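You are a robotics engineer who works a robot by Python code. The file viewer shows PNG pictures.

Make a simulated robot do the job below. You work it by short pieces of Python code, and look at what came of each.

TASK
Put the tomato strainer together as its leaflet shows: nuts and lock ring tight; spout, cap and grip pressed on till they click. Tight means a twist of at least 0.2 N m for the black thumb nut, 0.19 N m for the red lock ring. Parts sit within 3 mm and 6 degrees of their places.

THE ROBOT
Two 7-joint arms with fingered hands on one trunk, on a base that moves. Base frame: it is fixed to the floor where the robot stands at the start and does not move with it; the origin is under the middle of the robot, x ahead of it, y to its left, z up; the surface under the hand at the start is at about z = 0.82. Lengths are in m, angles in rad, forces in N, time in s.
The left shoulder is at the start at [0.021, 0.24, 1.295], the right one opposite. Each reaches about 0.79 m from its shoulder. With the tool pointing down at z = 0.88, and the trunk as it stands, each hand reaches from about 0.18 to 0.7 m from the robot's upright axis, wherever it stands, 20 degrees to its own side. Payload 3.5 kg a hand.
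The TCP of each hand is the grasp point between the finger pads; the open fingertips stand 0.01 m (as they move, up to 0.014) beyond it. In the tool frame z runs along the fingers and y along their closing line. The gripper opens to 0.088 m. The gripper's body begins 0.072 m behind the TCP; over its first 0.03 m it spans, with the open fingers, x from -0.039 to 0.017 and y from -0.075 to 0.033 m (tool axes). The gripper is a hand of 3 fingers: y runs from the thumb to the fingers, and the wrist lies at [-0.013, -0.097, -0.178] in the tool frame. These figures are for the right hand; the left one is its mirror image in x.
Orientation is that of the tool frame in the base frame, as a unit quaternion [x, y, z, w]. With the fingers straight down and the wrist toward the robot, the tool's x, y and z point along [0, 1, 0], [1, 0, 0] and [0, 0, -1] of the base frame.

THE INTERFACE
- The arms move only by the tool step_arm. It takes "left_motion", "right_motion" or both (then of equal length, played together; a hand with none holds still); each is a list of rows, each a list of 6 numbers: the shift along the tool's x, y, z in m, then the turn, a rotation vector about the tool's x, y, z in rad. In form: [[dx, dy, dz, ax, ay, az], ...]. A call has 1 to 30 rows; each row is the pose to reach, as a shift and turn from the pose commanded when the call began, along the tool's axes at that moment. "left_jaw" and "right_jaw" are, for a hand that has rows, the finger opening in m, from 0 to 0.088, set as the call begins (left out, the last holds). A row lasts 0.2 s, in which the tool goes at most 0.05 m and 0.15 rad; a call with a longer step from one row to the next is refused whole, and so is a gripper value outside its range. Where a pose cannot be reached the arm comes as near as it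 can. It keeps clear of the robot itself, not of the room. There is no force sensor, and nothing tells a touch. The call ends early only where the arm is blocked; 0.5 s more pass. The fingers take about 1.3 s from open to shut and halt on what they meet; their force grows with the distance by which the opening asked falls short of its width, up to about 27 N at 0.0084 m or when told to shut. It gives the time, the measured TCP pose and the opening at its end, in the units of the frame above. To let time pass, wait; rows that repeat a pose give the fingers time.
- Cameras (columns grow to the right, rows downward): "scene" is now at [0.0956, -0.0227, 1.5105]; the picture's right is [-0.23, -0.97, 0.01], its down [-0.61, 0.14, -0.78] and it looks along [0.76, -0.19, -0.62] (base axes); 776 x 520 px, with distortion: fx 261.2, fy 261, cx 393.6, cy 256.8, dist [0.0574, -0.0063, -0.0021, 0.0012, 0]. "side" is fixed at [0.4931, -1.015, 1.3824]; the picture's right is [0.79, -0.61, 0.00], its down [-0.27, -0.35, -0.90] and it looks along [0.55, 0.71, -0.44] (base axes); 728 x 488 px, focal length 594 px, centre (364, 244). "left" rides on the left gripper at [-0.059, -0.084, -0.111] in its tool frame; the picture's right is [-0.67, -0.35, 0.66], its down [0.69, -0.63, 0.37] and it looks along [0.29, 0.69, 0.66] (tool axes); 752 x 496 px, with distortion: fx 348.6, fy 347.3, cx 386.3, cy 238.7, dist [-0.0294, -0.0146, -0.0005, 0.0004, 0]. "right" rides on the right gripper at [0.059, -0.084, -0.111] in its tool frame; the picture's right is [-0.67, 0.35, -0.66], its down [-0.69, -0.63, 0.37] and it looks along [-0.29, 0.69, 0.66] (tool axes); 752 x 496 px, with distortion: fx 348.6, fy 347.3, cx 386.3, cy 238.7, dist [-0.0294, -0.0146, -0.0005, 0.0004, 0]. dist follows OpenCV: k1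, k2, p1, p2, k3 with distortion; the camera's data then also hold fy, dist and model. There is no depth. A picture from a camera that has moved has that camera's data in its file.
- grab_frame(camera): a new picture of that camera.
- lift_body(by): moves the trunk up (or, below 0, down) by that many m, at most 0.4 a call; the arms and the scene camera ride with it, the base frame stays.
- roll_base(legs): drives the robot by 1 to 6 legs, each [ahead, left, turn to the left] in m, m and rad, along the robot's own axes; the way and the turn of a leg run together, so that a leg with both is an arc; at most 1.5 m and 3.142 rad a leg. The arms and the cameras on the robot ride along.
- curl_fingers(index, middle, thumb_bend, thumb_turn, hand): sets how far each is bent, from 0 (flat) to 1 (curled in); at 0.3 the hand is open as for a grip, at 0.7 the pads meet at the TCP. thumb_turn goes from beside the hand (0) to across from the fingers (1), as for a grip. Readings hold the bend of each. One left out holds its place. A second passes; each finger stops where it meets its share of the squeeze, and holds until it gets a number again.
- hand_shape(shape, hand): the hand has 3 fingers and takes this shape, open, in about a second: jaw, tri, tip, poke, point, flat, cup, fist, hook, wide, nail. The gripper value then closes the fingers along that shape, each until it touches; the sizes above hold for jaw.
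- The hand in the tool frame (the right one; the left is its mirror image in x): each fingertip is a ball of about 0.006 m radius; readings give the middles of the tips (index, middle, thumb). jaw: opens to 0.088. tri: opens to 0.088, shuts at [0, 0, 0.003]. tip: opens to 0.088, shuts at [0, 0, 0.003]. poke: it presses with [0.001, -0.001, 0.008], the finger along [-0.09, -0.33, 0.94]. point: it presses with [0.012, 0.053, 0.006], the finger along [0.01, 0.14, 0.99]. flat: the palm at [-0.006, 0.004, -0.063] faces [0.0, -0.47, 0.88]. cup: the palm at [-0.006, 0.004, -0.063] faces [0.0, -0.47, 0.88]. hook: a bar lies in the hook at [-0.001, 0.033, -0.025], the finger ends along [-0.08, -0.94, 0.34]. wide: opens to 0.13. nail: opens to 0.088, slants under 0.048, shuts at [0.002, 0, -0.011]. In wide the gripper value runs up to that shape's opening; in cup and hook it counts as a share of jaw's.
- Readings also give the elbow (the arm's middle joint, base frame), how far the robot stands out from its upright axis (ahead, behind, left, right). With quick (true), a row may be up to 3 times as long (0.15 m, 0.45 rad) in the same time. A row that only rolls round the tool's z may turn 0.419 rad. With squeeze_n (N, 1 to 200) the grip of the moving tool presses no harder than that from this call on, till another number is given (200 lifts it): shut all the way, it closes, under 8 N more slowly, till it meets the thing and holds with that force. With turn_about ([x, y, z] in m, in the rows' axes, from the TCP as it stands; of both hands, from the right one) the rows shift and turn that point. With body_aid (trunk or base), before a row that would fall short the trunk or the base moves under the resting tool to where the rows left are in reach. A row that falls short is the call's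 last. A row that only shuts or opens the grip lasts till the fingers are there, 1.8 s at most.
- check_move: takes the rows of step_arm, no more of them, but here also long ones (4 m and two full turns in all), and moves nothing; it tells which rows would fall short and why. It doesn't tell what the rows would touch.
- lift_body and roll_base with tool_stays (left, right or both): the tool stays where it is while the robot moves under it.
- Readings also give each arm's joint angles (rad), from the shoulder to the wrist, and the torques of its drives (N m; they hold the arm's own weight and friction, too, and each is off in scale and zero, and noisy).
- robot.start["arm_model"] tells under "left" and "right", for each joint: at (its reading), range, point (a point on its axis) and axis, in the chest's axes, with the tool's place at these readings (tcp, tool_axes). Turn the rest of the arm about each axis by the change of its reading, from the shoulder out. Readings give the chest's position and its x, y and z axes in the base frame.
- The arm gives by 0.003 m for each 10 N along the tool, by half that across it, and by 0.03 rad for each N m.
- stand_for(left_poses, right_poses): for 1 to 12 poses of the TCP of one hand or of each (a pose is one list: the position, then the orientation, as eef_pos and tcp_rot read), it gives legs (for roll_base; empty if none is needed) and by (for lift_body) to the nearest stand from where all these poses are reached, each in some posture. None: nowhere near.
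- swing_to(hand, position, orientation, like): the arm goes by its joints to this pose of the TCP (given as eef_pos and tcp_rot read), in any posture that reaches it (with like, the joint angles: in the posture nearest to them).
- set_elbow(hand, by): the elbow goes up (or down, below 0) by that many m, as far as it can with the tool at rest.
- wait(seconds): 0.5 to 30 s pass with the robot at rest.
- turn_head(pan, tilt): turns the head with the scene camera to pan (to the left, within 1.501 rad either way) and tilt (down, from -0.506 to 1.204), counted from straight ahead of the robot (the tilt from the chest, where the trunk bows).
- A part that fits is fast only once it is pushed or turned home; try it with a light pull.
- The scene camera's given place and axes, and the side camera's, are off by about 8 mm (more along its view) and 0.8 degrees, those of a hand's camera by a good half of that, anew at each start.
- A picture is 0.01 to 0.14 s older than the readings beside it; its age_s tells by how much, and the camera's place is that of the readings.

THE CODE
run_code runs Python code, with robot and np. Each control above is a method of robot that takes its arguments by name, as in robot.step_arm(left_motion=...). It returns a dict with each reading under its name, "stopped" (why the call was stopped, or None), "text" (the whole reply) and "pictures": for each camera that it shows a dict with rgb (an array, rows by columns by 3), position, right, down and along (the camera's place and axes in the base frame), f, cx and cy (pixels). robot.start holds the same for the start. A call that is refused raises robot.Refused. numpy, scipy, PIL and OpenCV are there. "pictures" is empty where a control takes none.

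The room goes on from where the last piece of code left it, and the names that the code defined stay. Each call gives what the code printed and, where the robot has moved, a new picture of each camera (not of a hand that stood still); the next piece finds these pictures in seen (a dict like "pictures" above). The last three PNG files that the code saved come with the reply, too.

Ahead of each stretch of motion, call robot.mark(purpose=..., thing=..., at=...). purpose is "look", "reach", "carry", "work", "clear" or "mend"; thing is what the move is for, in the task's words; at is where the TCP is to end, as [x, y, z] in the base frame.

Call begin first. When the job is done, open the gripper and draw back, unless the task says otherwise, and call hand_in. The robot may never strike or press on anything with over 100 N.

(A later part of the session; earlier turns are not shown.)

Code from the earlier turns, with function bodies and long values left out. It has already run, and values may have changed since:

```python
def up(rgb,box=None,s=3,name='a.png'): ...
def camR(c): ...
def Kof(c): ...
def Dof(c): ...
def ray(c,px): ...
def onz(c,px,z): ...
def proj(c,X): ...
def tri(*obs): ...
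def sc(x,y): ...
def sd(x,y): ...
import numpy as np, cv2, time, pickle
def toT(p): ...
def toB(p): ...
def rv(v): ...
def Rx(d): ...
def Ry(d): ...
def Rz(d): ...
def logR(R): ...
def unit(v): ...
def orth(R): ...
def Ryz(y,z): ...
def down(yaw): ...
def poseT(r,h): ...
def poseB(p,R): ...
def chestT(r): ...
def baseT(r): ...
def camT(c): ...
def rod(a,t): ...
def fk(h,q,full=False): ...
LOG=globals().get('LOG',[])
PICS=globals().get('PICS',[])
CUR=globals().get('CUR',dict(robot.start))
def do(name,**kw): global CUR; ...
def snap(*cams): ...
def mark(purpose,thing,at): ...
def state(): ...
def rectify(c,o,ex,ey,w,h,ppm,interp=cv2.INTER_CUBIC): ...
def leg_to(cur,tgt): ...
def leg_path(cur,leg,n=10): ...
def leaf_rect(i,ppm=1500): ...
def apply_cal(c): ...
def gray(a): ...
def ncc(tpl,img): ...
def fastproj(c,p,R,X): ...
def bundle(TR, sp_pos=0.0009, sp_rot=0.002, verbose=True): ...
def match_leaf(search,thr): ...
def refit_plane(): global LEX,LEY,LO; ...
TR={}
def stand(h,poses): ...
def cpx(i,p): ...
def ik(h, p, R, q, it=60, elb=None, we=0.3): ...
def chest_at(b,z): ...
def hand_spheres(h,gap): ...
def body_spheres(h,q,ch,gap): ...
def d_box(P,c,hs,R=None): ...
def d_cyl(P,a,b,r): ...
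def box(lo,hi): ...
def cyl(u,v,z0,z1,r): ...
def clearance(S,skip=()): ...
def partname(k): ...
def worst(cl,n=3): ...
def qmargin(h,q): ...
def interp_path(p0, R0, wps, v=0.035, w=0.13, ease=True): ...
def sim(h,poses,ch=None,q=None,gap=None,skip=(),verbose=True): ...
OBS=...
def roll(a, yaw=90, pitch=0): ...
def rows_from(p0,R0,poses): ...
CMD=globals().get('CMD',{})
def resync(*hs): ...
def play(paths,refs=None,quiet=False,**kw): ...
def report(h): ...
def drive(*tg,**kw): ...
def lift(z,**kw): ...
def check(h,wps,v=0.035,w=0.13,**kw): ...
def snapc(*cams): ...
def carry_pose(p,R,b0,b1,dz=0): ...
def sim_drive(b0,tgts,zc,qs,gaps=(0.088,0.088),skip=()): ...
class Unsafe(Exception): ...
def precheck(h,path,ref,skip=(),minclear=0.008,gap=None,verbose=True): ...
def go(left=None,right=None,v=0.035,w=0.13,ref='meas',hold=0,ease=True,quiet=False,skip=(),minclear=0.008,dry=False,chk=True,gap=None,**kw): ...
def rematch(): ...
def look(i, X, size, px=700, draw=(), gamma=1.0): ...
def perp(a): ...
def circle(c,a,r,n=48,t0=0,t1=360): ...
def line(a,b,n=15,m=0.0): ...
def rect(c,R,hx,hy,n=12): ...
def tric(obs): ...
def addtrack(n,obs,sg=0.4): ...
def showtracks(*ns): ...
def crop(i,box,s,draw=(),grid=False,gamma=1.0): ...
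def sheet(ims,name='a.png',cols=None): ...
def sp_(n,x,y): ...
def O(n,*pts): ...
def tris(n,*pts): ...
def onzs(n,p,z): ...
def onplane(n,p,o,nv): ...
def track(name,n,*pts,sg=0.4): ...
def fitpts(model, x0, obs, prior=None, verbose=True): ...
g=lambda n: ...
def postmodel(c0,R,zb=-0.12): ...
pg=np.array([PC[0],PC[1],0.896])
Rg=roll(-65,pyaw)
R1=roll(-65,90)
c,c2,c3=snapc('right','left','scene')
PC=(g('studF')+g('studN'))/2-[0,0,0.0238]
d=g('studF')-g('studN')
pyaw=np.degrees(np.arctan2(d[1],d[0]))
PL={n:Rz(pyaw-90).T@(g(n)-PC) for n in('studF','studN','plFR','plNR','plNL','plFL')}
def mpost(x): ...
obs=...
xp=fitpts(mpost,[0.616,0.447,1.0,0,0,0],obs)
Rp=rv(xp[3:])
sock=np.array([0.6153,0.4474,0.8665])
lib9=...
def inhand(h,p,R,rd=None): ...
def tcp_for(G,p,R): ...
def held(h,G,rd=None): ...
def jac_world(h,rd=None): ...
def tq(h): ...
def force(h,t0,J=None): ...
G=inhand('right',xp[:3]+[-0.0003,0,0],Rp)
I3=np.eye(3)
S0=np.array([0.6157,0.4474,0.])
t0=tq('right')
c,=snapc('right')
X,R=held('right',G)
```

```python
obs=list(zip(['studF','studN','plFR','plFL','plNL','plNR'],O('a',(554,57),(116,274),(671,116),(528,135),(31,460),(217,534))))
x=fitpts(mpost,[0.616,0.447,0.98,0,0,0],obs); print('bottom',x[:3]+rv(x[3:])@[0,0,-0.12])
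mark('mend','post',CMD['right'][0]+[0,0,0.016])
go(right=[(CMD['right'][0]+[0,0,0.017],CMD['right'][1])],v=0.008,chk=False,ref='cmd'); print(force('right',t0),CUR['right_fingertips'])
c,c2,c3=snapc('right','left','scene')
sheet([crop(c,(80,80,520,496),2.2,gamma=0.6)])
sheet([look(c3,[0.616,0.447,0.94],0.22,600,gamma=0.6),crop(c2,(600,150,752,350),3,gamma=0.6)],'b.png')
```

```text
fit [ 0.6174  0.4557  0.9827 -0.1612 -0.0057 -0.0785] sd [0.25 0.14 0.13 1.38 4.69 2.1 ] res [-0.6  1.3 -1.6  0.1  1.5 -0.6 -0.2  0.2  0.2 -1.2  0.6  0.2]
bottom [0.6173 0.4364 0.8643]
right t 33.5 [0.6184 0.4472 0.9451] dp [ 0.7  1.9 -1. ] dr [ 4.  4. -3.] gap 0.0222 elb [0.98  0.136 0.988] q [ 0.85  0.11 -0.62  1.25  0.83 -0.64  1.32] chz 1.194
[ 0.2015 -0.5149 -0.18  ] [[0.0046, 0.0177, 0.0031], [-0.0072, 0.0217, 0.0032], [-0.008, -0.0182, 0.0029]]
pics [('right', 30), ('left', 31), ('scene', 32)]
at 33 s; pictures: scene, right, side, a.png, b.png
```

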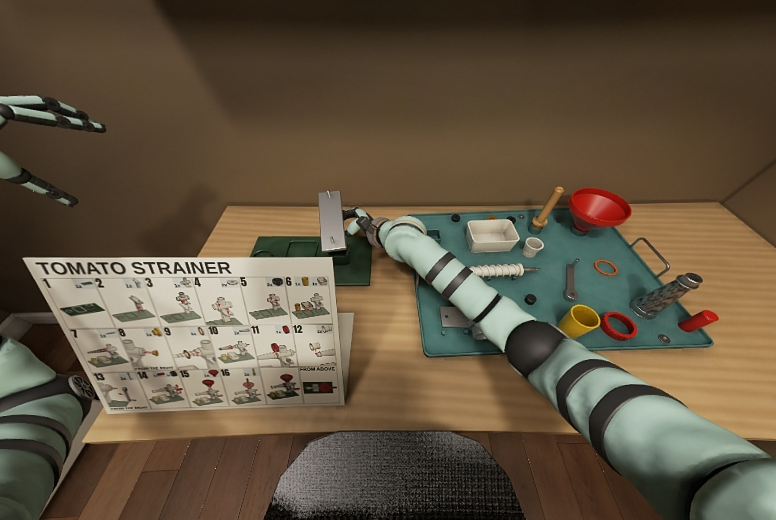

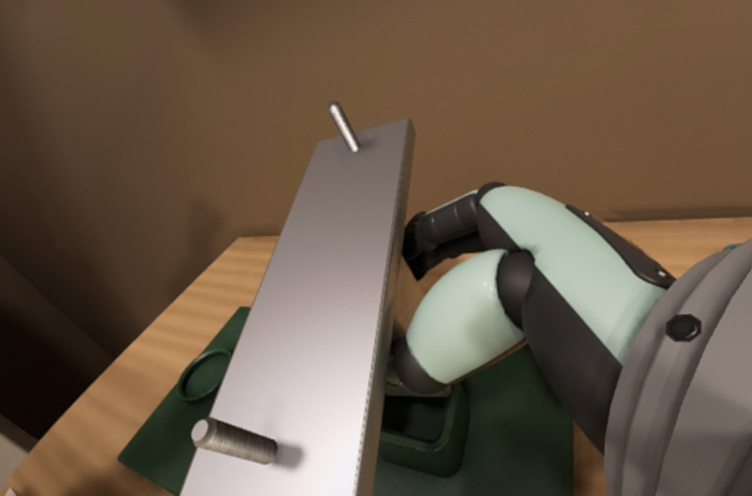

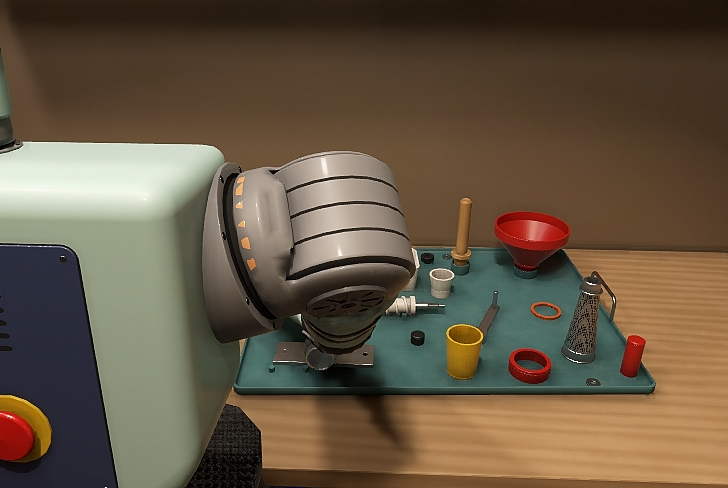

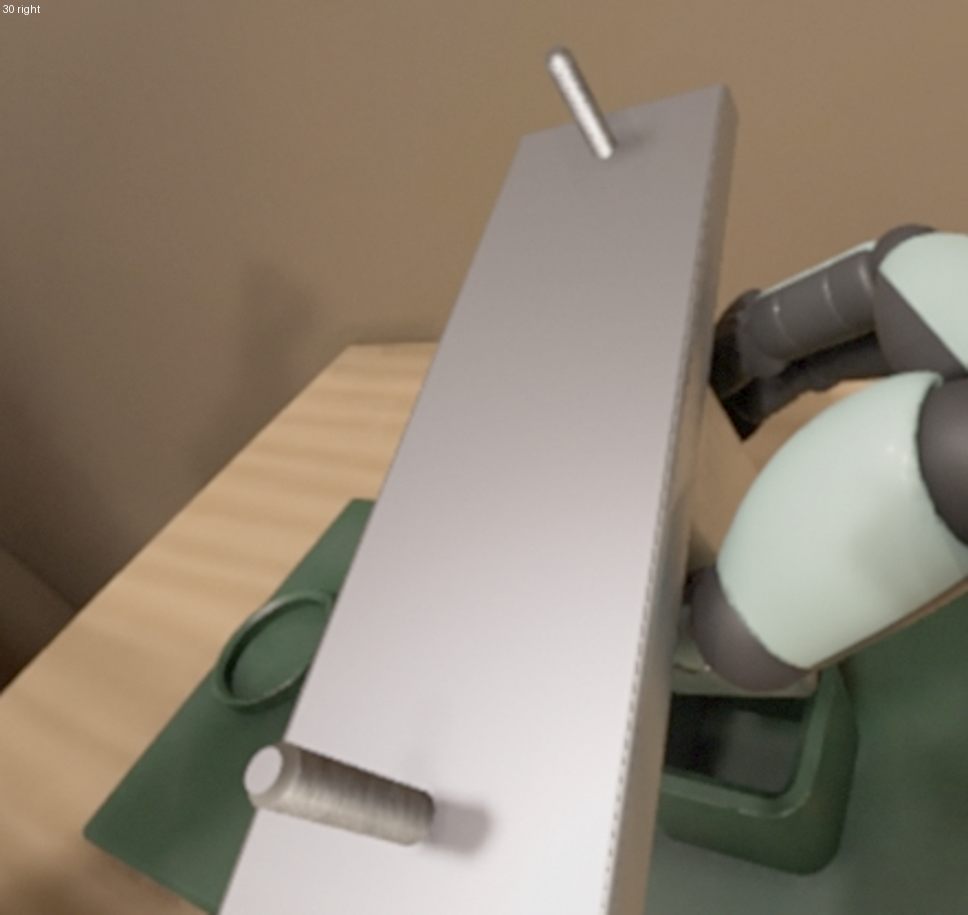

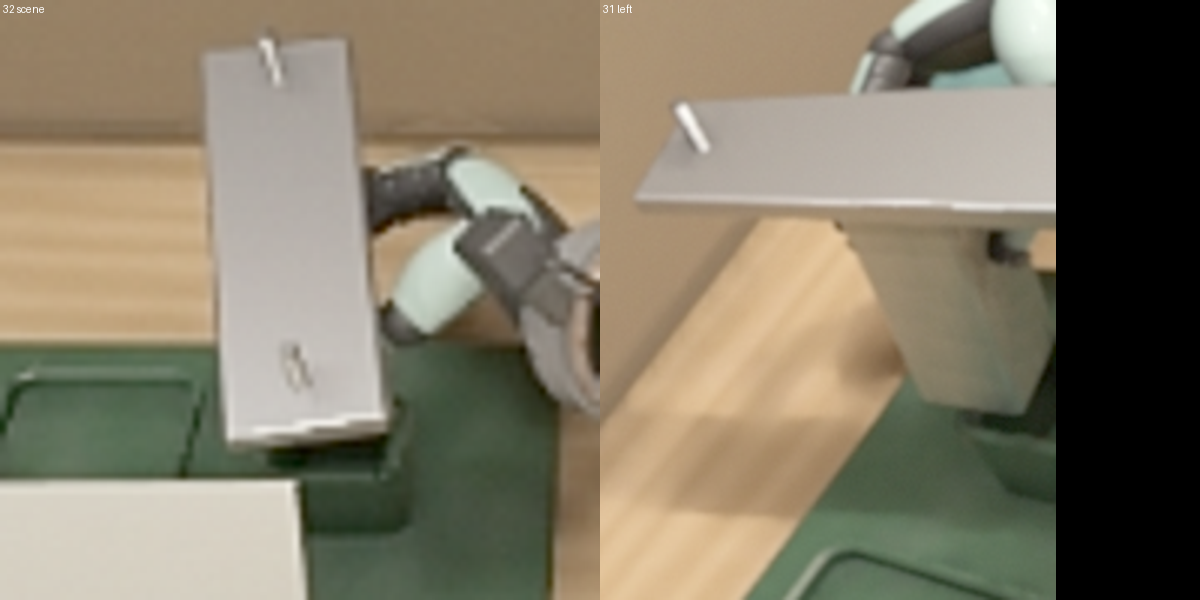

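```python
obs=list(zip(['studF','studN','plFR','plFL'],O('a',(555,53),(262,771),(724,86),(523,137))))+list(zip(['plFL','plFR','plNL','plNR','studF','plFL','plFR'],O('b',(203,54),(346,39),(226,443),(388,418),(680,105),(636,197),(697,103))))
xp=fitpts(mpost,[0.616,0.447,1.0,0.2,0,0],obs); Rp=rv(xp[3:]); print('bottom',xp[:3]+Rp@[0,0,-0.12])
G=inhand('right',xp[:3],Rp); print(G[0]); print('tcp in post',Rp.T@(poseT(CUR,'right')[0]-xp[:3]))
t,T=poseT(CUR,'right')
for f in CUR['right_fingertips']: print(Rp.T@(t+T@f-xp[:3]))
print(CUR['right_bend'])
tg=tcp_for(G,S0+[0,0,0.998],I3); print(tg); check('right',[tg]);
print([ (l[0],l[2].get('right_bend')) for l in LOG[-5:]])
```

```text
fit [0.6207 0.4386 0.9875 0.2224 0.0152 0.1679] sd [0.32 0.17 0.28 3.31 5.23 3.65] res [-0.1  1.3 -0.   0.1  0.6  0.1 -0.4  0.3 -0.3 -0.8  0.2 -0.4 -0.1 -1.5 -0.1 -1.  -0.4 -0.9 -0.6 -0.2 -0.4 -1. ]
bottom [0.6167 0.4648 0.8705]
[ 0.0371 -0.0088 -0.0207]
tcp in post [-0.0009 -0.0007 -0.0434]
[-0.0026  0.0177 -0.0448]
[ 0.0031  0.0183 -0.0558]
[-0.0032 -0.0202 -0.0475]
[0.59, 0.56, 0.6, 1.0]
(array([0.6148, 0.4467, 0.9546]), array([[-0.4294,  0.1735, -0.8863],
       [ 0.2769,  0.9594,  0.0536],
       [ 0.8596, -0.2224, -0.46  ]]))
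right n 4 err 0.0000 margin j2 0.39 | q [ 0.84 -0.01 -0.5   1.3   0.67 -0.98  1.7 ] elb [0.946 0.13  0.983] | bodyN/fore 45 bodyT/fore 60 socket/finger 70 leaflet/wrist 76
[('step_arm', [0.58, 0.57, 0.56, 1.0]), ('step_arm', [0.58, 0.58, 0.57, 1.0]), ('step_arm', [0.58, 0.58, 0.57, 1.0]), ('step_arm', [0.57, 0.59, 0.59, 0.98]), ('step_arm', [0.59, 0.56, 0.6, 1.0])]
at 33 s; pictures: none, as the robot has not moved
```

```python
go(right=[tcp_for(G,S0+[0,0,0.996],I3)],v=0.006,w=0.05,chk=False,hold=1); print(held('right',G)[0],CUR['right_fingertips'])
for l in LOG[-10:]:
    rd=l[2]; c,C=chestT(rd); p,R=fk('right',np.array(rd['right_joint angles'])); t,T=poseT(rd,'right')
    print(l[0],np.round((t-c-C@p)*1e3,1),np.round(logR(T@(C@R).T)*1e3,1),np.round(c,4),baseT(rd))
c,c2,c3=snapc('right','left','scene'); X,R=held('right',G); dr=[np.array([X+R@v for v in PL.values()]),rect(X+R@[0,0,-0.12],R,0.02,0.015)]
sheet([crop(c,(80,80,520,496),2.2,dr,gamma=0.6)])
sheet([look(c3,[0.616,0.447,0.94],0.22,600,dr,gamma=0.6),crop(c2,(600,150,752,350),3,dr,gamma=0.6)],'b.png')
```

```text
right t 35.5 [0.6143 0.4476 0.955 ] dp [-0.5  0.8  2.4] dr [ 4. -3. -2.] gap 0.0225 elb [0.973 0.147 0.997] q [ 0.91  0.11 -0.67  1.32  0.7  -0.92  1.87] chz 1.193
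[0.6151 0.4481 0.9984] [[0.0041, 0.0188, 0.0024], [-0.0092, 0.0187, 0.0032], [0.001, -0.0185, 0.0019]]
roll_base [-0.1  0.1 -3.6] [-0.4 -1.3 -0.3] [ 0.7594 -0.1251  1.1942] [ 0.7599 -0.1335 89.6765]
set_elbow [-0.3  1.  -0.4] [-1.8  0.2 -1.1] [ 0.7572 -0.1311  1.1945] [ 0.7598 -0.1335 89.6765]
step_arm [-0.   1.7 -2.3] [-1.7 -0.8 -1.3] [ 0.756  -0.1308  1.1946] [ 0.7598 -0.1335 89.6765]
step_arm [-0.3  1.  -4. ] [-0.4 -2.9  2.2] [ 0.7558 -0.1309  1.1946] [ 0.7598 -0.1335 89.6765]
step_arm [-0.2  1.5 -3.4] [-3.3  2.1  0.3] [ 0.7559 -0.1307  1.1946] [ 0.7598 -0.1335 89.6765]
step_arm [-0.3  0.6 -3. ] [-1.3  0.7  1. ] [ 0.7558 -0.1296  1.1946] [ 0.7598 -0.1335 89.6765]
step_arm [ 0.6  1.5 -3.6] [-3.9 -0.2 -1.6] [ 0.7559 -0.1295  1.1946] [ 0.7598 -0.1335 89.6765]
step_arm [ 0.8  2.7 -3.1] [ 0.5 -1.8  0.2] [ 0.7556 -0.1324  1.1948] [ 0.7598 -0.1335 89.6765]
step_arm [-0.2  0.8 -2.5] [-3.   1.4 -0. ] [ 0.7551 -0.1302  1.1937] [ 0.7598 -0.1335 89.6765]
step_arm [-1.1  1.8 -1.1] [ 1.2  0.4 -1.8] [ 0.755  -0.13    1.1933] [ 0.7598 -0.1335 89.6765]
pics [('right', 33), ('left', 34), ('scene', 35)]
at 36 s; pictures: scene, right, side, a.png, b.png
```

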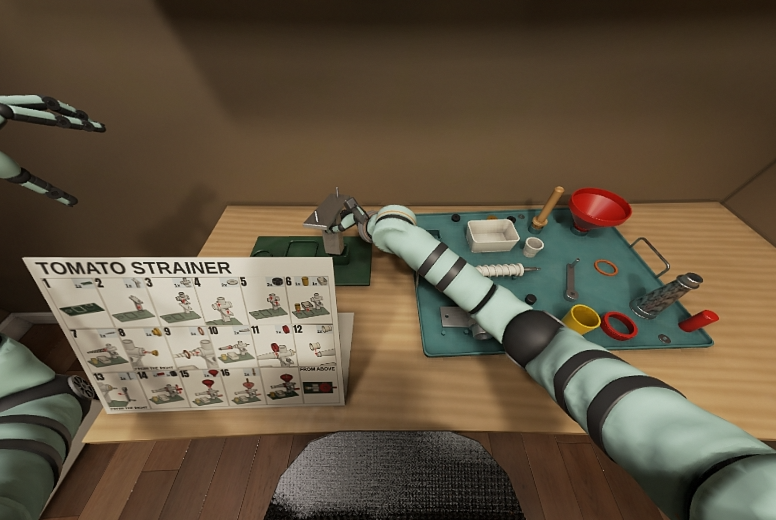

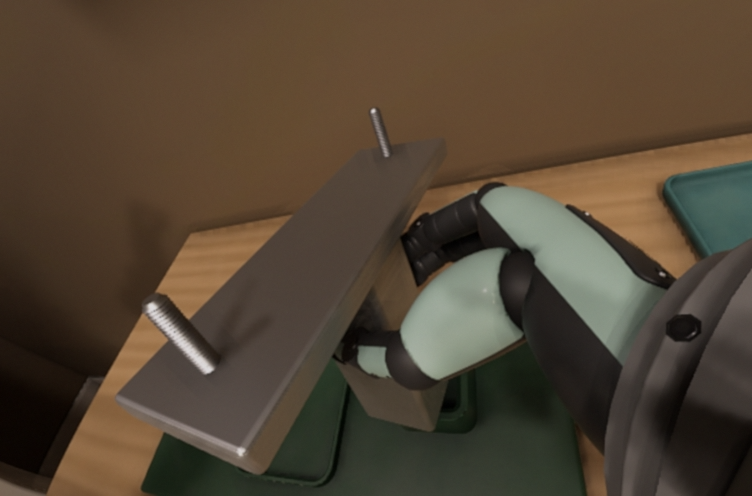

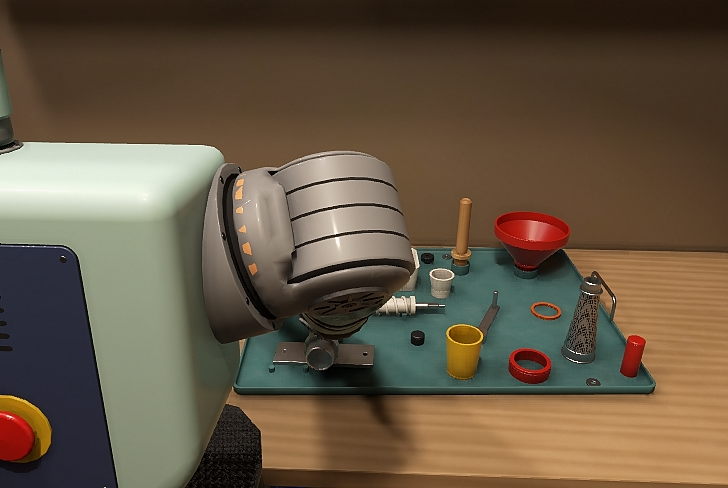

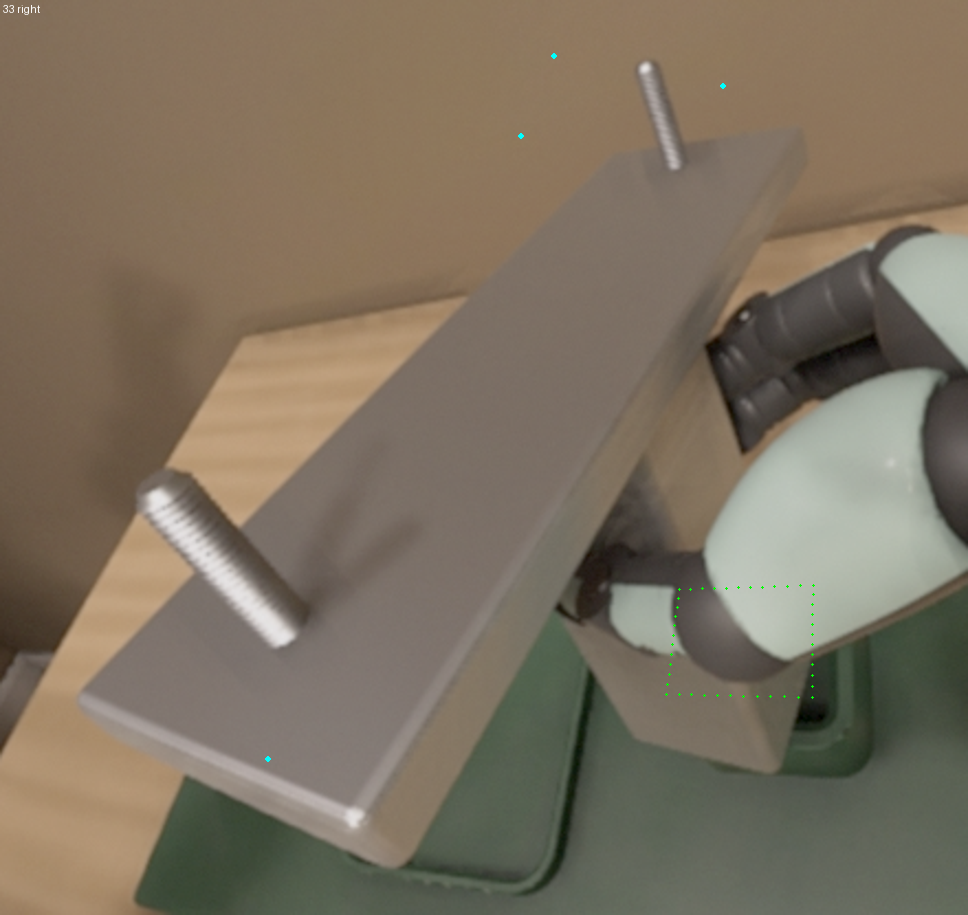

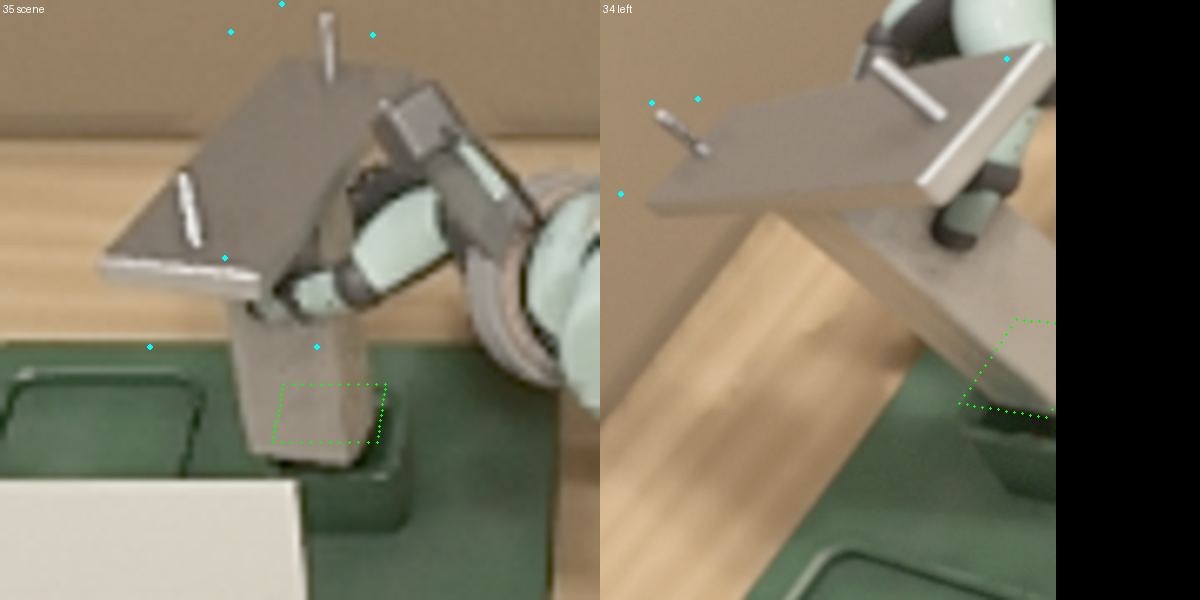

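```python
obs=list(zip(['studF','studN','plFR','plFL','plNL','plNR'],O('a',(647,66),(163,487),(800,128),(613,155),(78,699),(355,817))))+list(zip(['studF','studN','plNL','studF','studN','plFL','plNL','plNR'],O('b',(327,17),(183,175),(100,260),(660,113),(877,62),(648,204),(920,180),(1042,44))))
xp=fitpts(mpost,[0.616,0.447,1.0,-0.2,0,-0.15],obs); Rp=rv(xp[3:]); print('bottom',xp[:3]+Rp@[0,0,-0.12])
G=inhand('right',xp[:3],Rp); print(G[0])
go(right=[tcp_for(G,S0+[0,0,0.993],I3)],v=0.006,w=0.04,chk=False,hold=1); print(held('right',G)[0],CUR['right_fingertips'])
c,c2,c3=snapc('right','left','scene'); X,R=held('right',G); dr=[np.array([X+R@v for v in PL.values()]),rect(X+R@[0,0,-0.12],R,0.02,0.015),rect([0.6157,0.4474,0.8665],I3,0.0225,0.018)]
sheet([crop(c,(80,80,520,496),2.4,dr,gamma=0.6)])
sheet([look(c3,[0.616,0.447,0.94],0.22,600,dr,gamma=0.6),crop(c2,(600,150,752,350),3,dr,gamma=0.6)],'b.png')
```

```text
fit [ 0.6142  0.4599  0.9994 -0.2481 -0.0139 -0.19  ] sd [0.13 0.09 0.12 1.5  3.79 1.64] res [-0.8  1.5 -1.8  1.7 -0.1  0.   0.6  0.   0.1 -3.1  0.6 -0.5 -0.  -0.4  0.1 -0.5 -0.3 -0.7  0.8 -0.1  0.7 -0.4 -0.3 -1.2 -0.1  0.6  0.5 -1.7]
bottom [0.6131 0.4304 0.8831]
[ 0.0415  0.0021 -0.0198]
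right t 37.9 [0.6172 0.4452 0.9458] dp [ 0.8 -1.3 -1.1] dr [-2.  0.  5.] gap 0.0225 elb [1.006 0.164 1.018] q [ 0.97  0.25 -0.87  1.26  0.78 -0.48  1.55] chz 1.194
[0.6165 0.4462 0.9919] [[0.0041, 0.0188, 0.0024], [-0.0092, 0.0187, 0.0032], [-0.0001, -0.0193, 0.0018]]
pics [('right', 36), ('left', 37), ('scene', 38)]
at 38 s; pictures: scene, right, side, a.png, b.png
```

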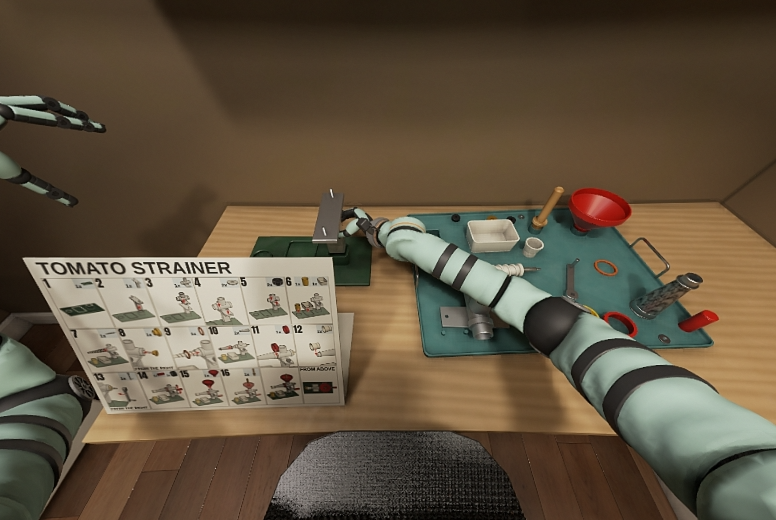

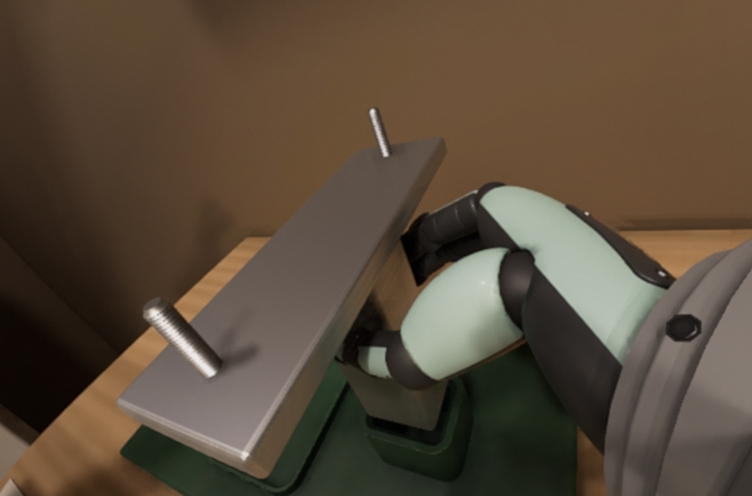

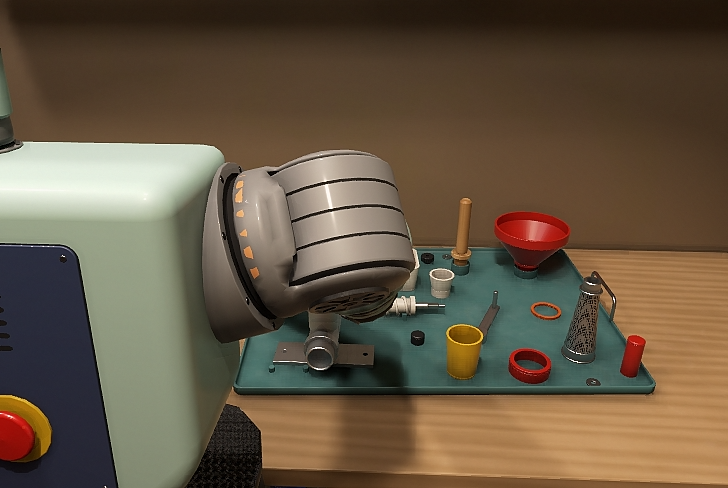

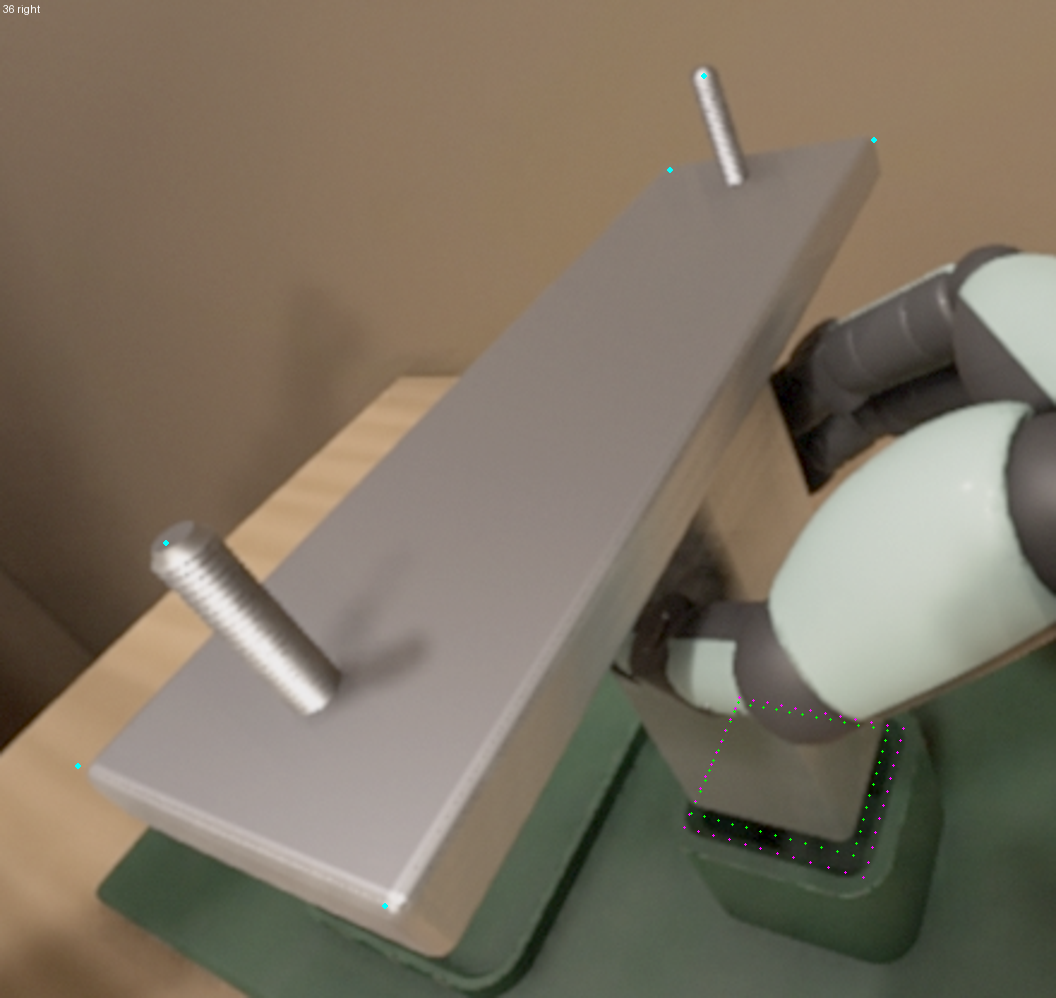

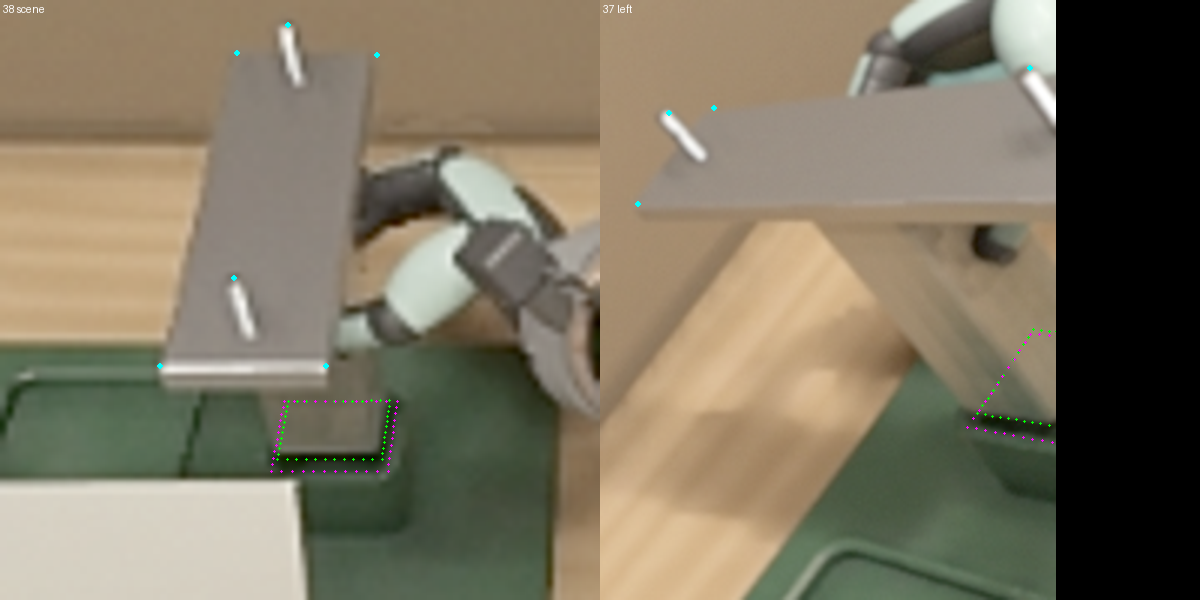

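```python
X=[0.615,0.445,0.87]
sheet([look(36,X,0.07,800,gamma=0.45),look(37,[0.603,0.447,0.87],0.07,500,gamma=0.45),look(38,X,0.07,500,gamma=0.45)])
```

```text
at 38 s; pictures: none, as the robot has not moved
```

View /workdir/runs/start0/a.png

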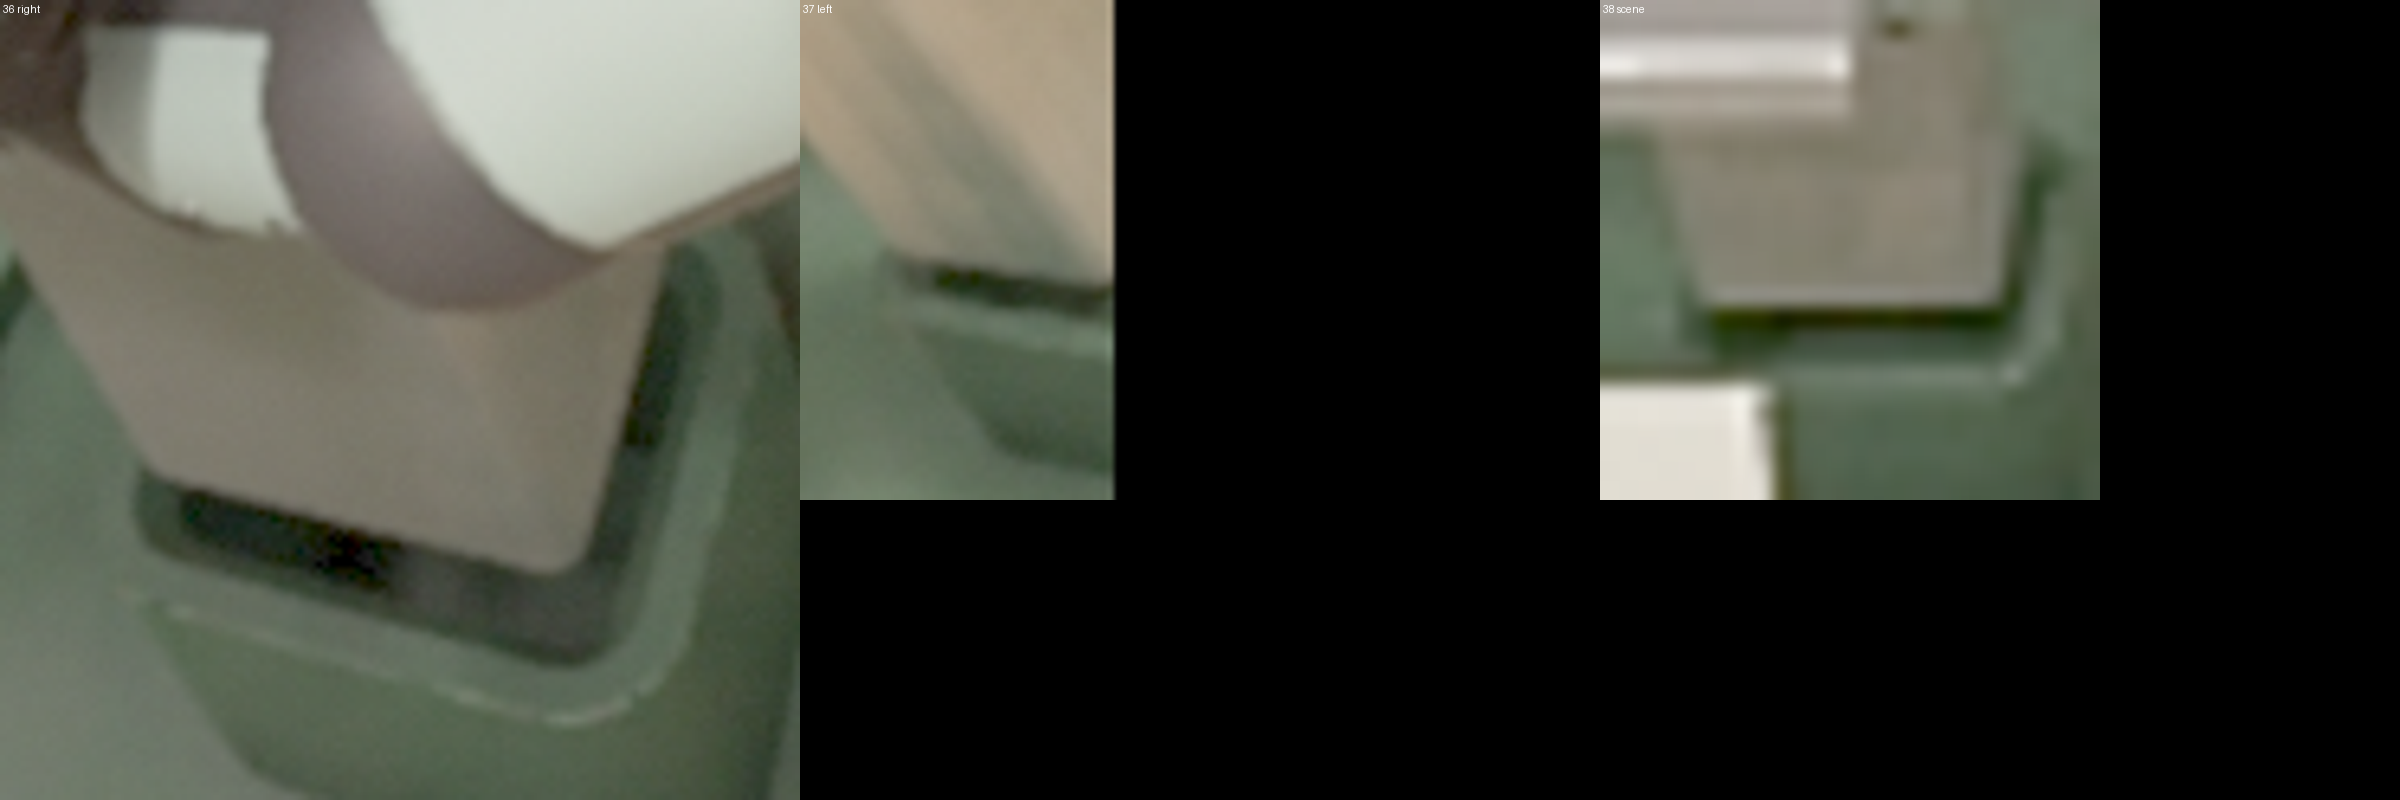

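```python
def rectE(c,yaw,hx,hy):
    R=rv([0,0,yaw]); k=[np.array(c)+R@[sx*hx,sy*hy,0] for sx,sy in((-1,-1),(1,-1),(1,1),(-1,1))]
    return dict(N=line(k[0],k[1]),R=line(k[1],k[2]),F=line(k[2],k[3]),L=line(k[3],k[0]))
o=list(zip('NNRRLLNNR',O('a',(200,489),(500,565),(597,510),(655,280),(930,260),(1080,284),(1750,306),(1970,306),(2010,250))))
xf=fitpts(lambda x:rectE(x[:3],x[3],x[4],0.015),[0.616,0.447,0.872,0,0.02],o,prior=[1,1,0.002,1,0.001])
o=list(zip('NNRRLLLNR',O('a',(200,572),(520,657),(640,610),(710,340),(137,495),(930,301),(1080,319),(1850,362),(2030,300))))
xs=fitpts(lambda x:rectE(x[:3],x[3],x[4],x[4]-0.005),[0.616,0.447,0.8665,0,0.023],o,prior=[1,1,0.001,1,0.002])
```

```text
fit [0.6158 0.4469 0.8739 0.0155 0.0198] sd [0.26 0.57 1.3  8.86 0.64] res [-0.1  0.2  0.3 -0.3 -0.1  0.1 -0.3 -0.2 -0.1]
fit [0.6162 0.4458 0.8679 0.012  0.0232] sd [0.19 0.25 0.43 7.84 0.14] res [ 0.1 -0.1 -0.1  0.2  0.1  0.4 -0.7 -0.1 -0.7]
at 38 s; pictures: none, as the robot has not moved
```

```python
lib10=r'''
def rel(h,d,R=None,about=None):
    p,T=CMD[h]
    if R is None: return p+np.array(d,float),T
    a=p if about is None else np.array(about)
    return a+R@(p-a)+np.array(d,float),R@T
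def push(h,d,n,t0=None,fmax=6,rows=2,verbose=True,keep=True):
    # n short steps along d (commanded), stop when the estimated force passes fmax; sideways drift is trimmed as it goes
    t0=tq(h) if t0 is None else t0; d=np.array(d,float); u=unit(d); m0=poseT(CUR,h)[0]; cor=np.zeros(3)
    for k in range(n):
        p,T=CMD[h]; path=[(p+(d/n+cor)*(j+1)/rows,T) for j in range(rows)]
        r=play({h:path},quiet=True); f=force(h,t0); m=poseT(CUR,h)[0]-m0
        side=m-u*(m@u); cor=-0.5*side if keep and np.linalg.norm(f)<2.5 else np.zeros(3)
        if verbose: print(k,'moved',np.round(m*1e3,1),'F',np.round(f,1),'gap',CUR[h+'_finger_gap'])
        if np.linalg.norm(f)>fmax or r['stopped']: return False
    return True
'''
open('lib10.py','w').write(lib10); exec(lib10)
mark('carry','post',CMD['right'][0]+[0,0,-0.042])
t0=tq('right')
go(right=[rel('right',[0.0003,-0.0008,-0.004])],ref='cmd',chk=False,v=0.003)
ok=push('right',[0,0,-0.010],3,t0,fmax=4)
c,=snapc('right'); sheet([crop(c,(80,80,520,496),1.8,gamma=0.6)])
```

```text
right t 38.5 [0.6169 0.4452 0.9413] dp [ 0.2 -0.5 -1.6] dr [-2.  1.  4.] gap 0.0225 elb [1.003 0.162 1.014] q [ 0.96  0.24 -0.88  1.25  0.78 -0.46  1.54] chz 1.194
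0 moved [ 0.7 -1.6 -2. ] F [-2.8  1.6 -0.7] gap 0.0225
1 moved [ 0.2 -1.  -7.1] F [-3.   1.2 -1.3] gap 0.0226
2 moved [ 0.6 -0.8 -9.2] F [-4.5  3.1 -1.6] gap 0.0226
pics [('right', 39)]
at 41 s; pictures: scene, right, side, a.png
```

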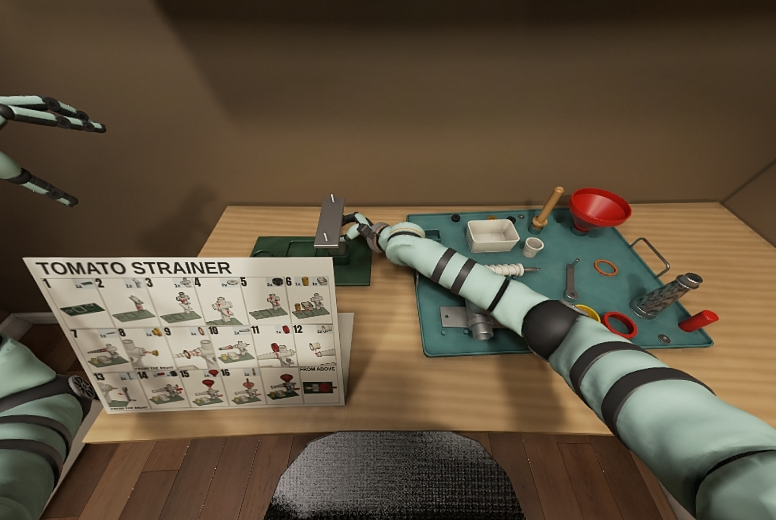

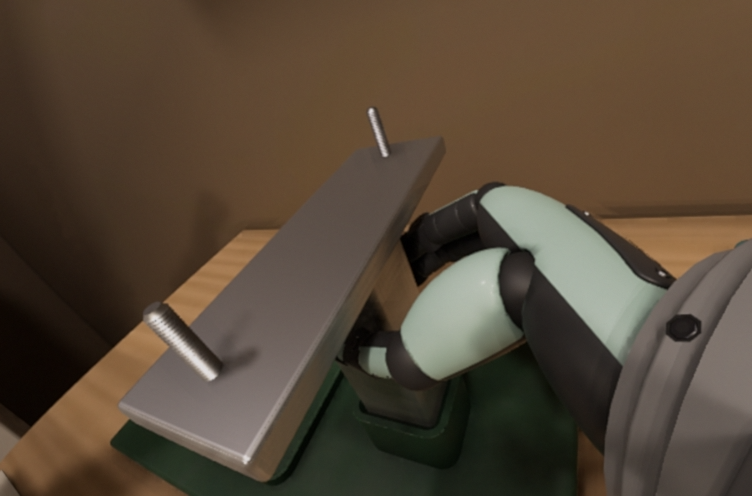

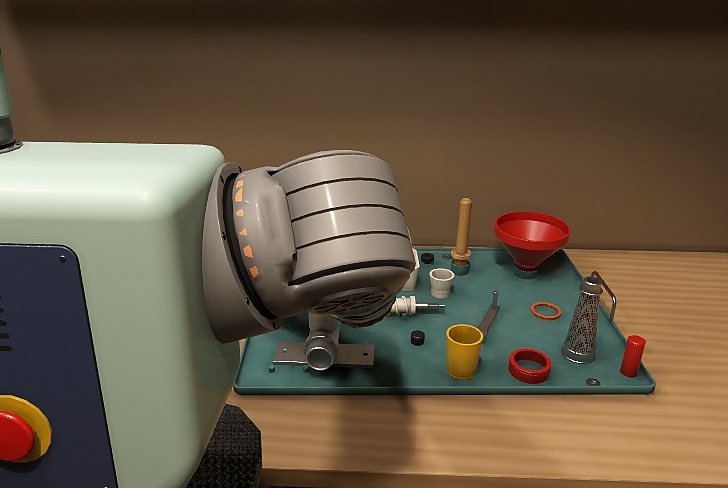

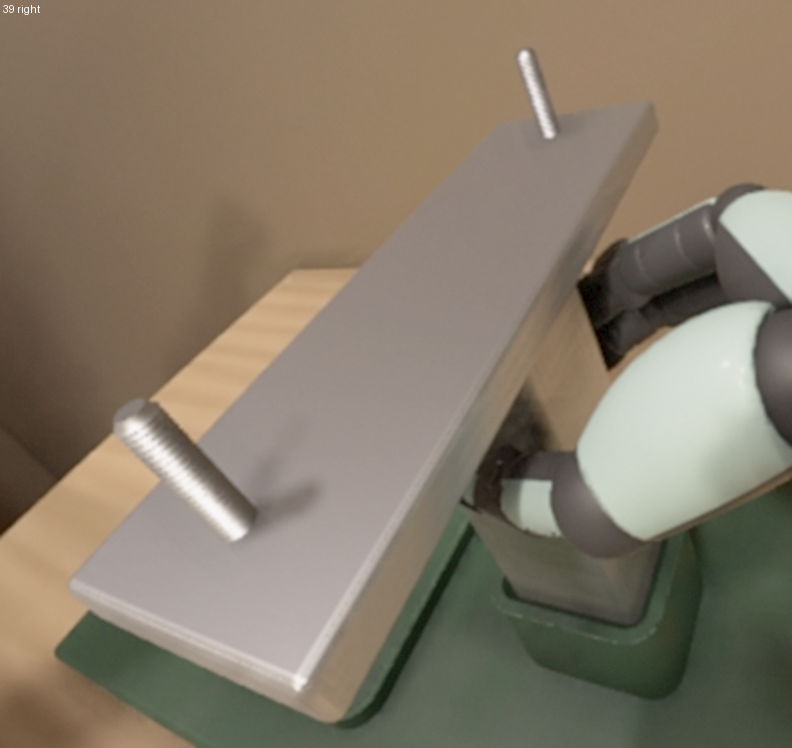

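```python
lib10=lib10.replace("if np.linalg.norm(f)>fmax or r['stopped']","if f@u>fmax or np.linalg.norm(f)>fmax+8 or r['stopped']").replace("keep and np.linalg.norm(f)<2.5","keep and f@u<3")
open('lib10.py','w').write(lib10); exec(lib10)
t0=tq('right')
ok=push('right',[0,0,-0.024],2,t0,fmax=5,rows=3,keep=False)
if ok: ok=push('right',[0,0,-0.012],4,t0,fmax=5,keep=False)
print(held('right',G)[0])
c,=snapc('right'); sheet([crop(c,(80,80,520,496),1.8,gamma=0.6)])
```

```text
0 moved [ -0.9   1.2 -12.4] F [ 2.1 -1.5  1.2] gap 0.0226
1 moved [  0.1   0.7 -24.3] F [ 0.9 -0.  -0.1] gap 0.0226
0 moved [-1.2  1.2 -3.1] F [ 2.  -4.1  0.6] gap 0.0227
1 moved [-0.5  0.5 -3.3] F [-0.  -2.4 -4.4] gap 0.0231
2 moved [-1.   0.4 -5.8] F [  0.7  -4.6 -12.7] gap 0.023
[0.6162 0.4463 0.9481]
pics [('right', 40)]
at 45 s; pictures: scene, right, side, a.png
```

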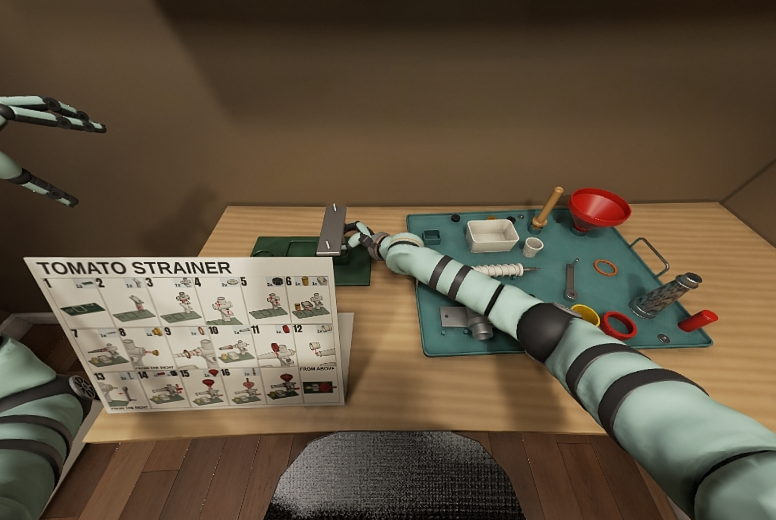

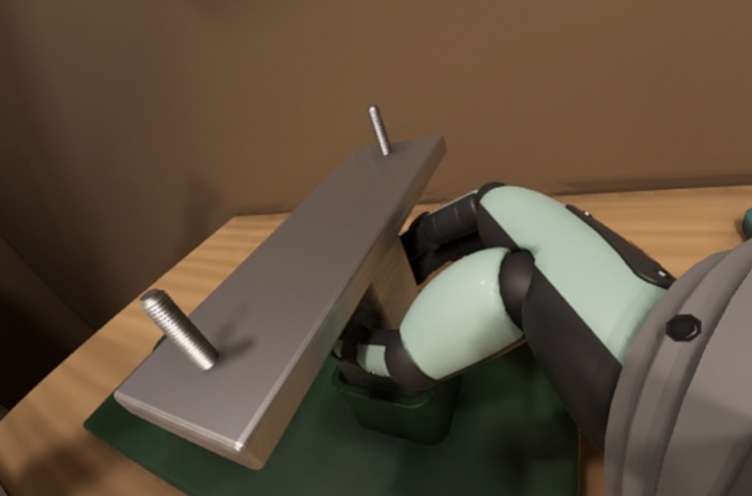

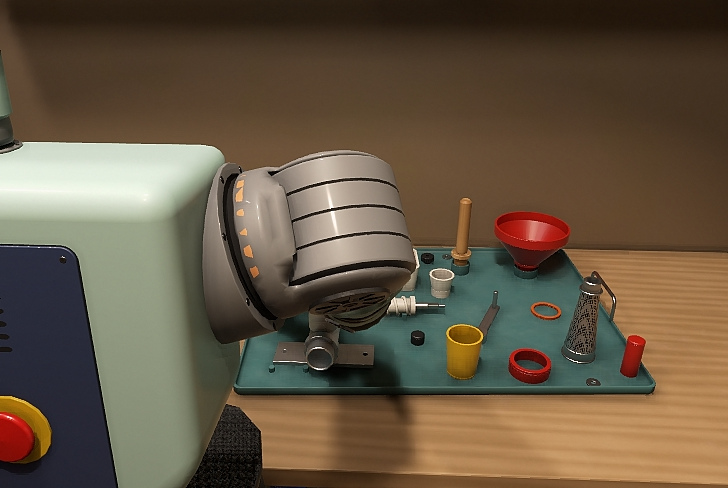

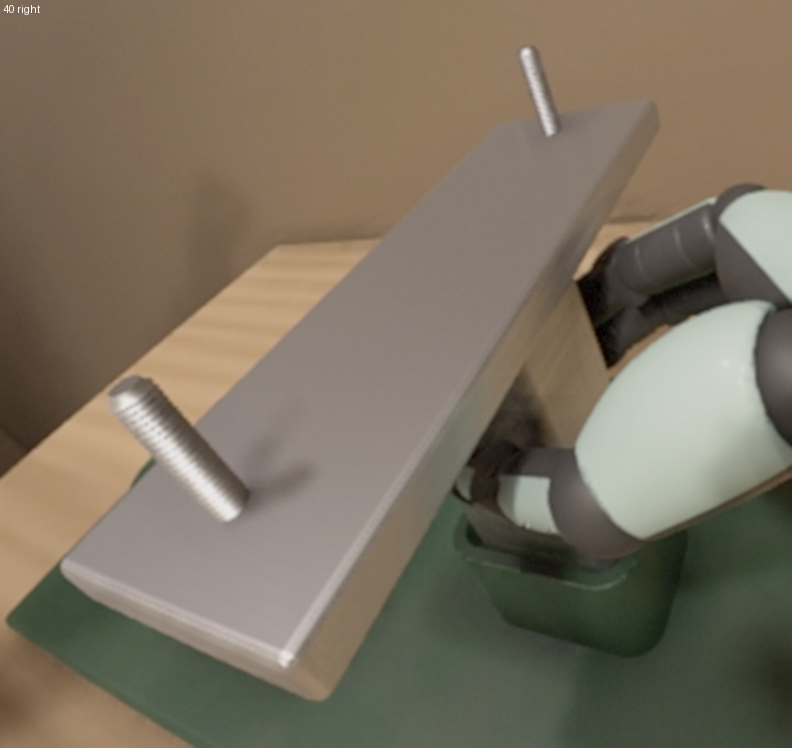

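```python
mark('work','post',CMD['right'][0])
z0=poseT(CUR,'right')[0][2]
push('right',[0,0,0.009],2,t0,fmax=9,keep=False)
c,=snapc('right'); print(held('right',G)[0])
```

```text
0 moved [0.9 0.3 2. ] F [ 2.3 -1.6 -3. ] gap 0.023
1 moved [-0.4  0.7  5.1] F [ 2.2 -1.4  1.4] gap 0.023
pics [('right', 41)]
[0.6155 0.4472 0.9532]
at 46 s; pictures: scene, right, side
```

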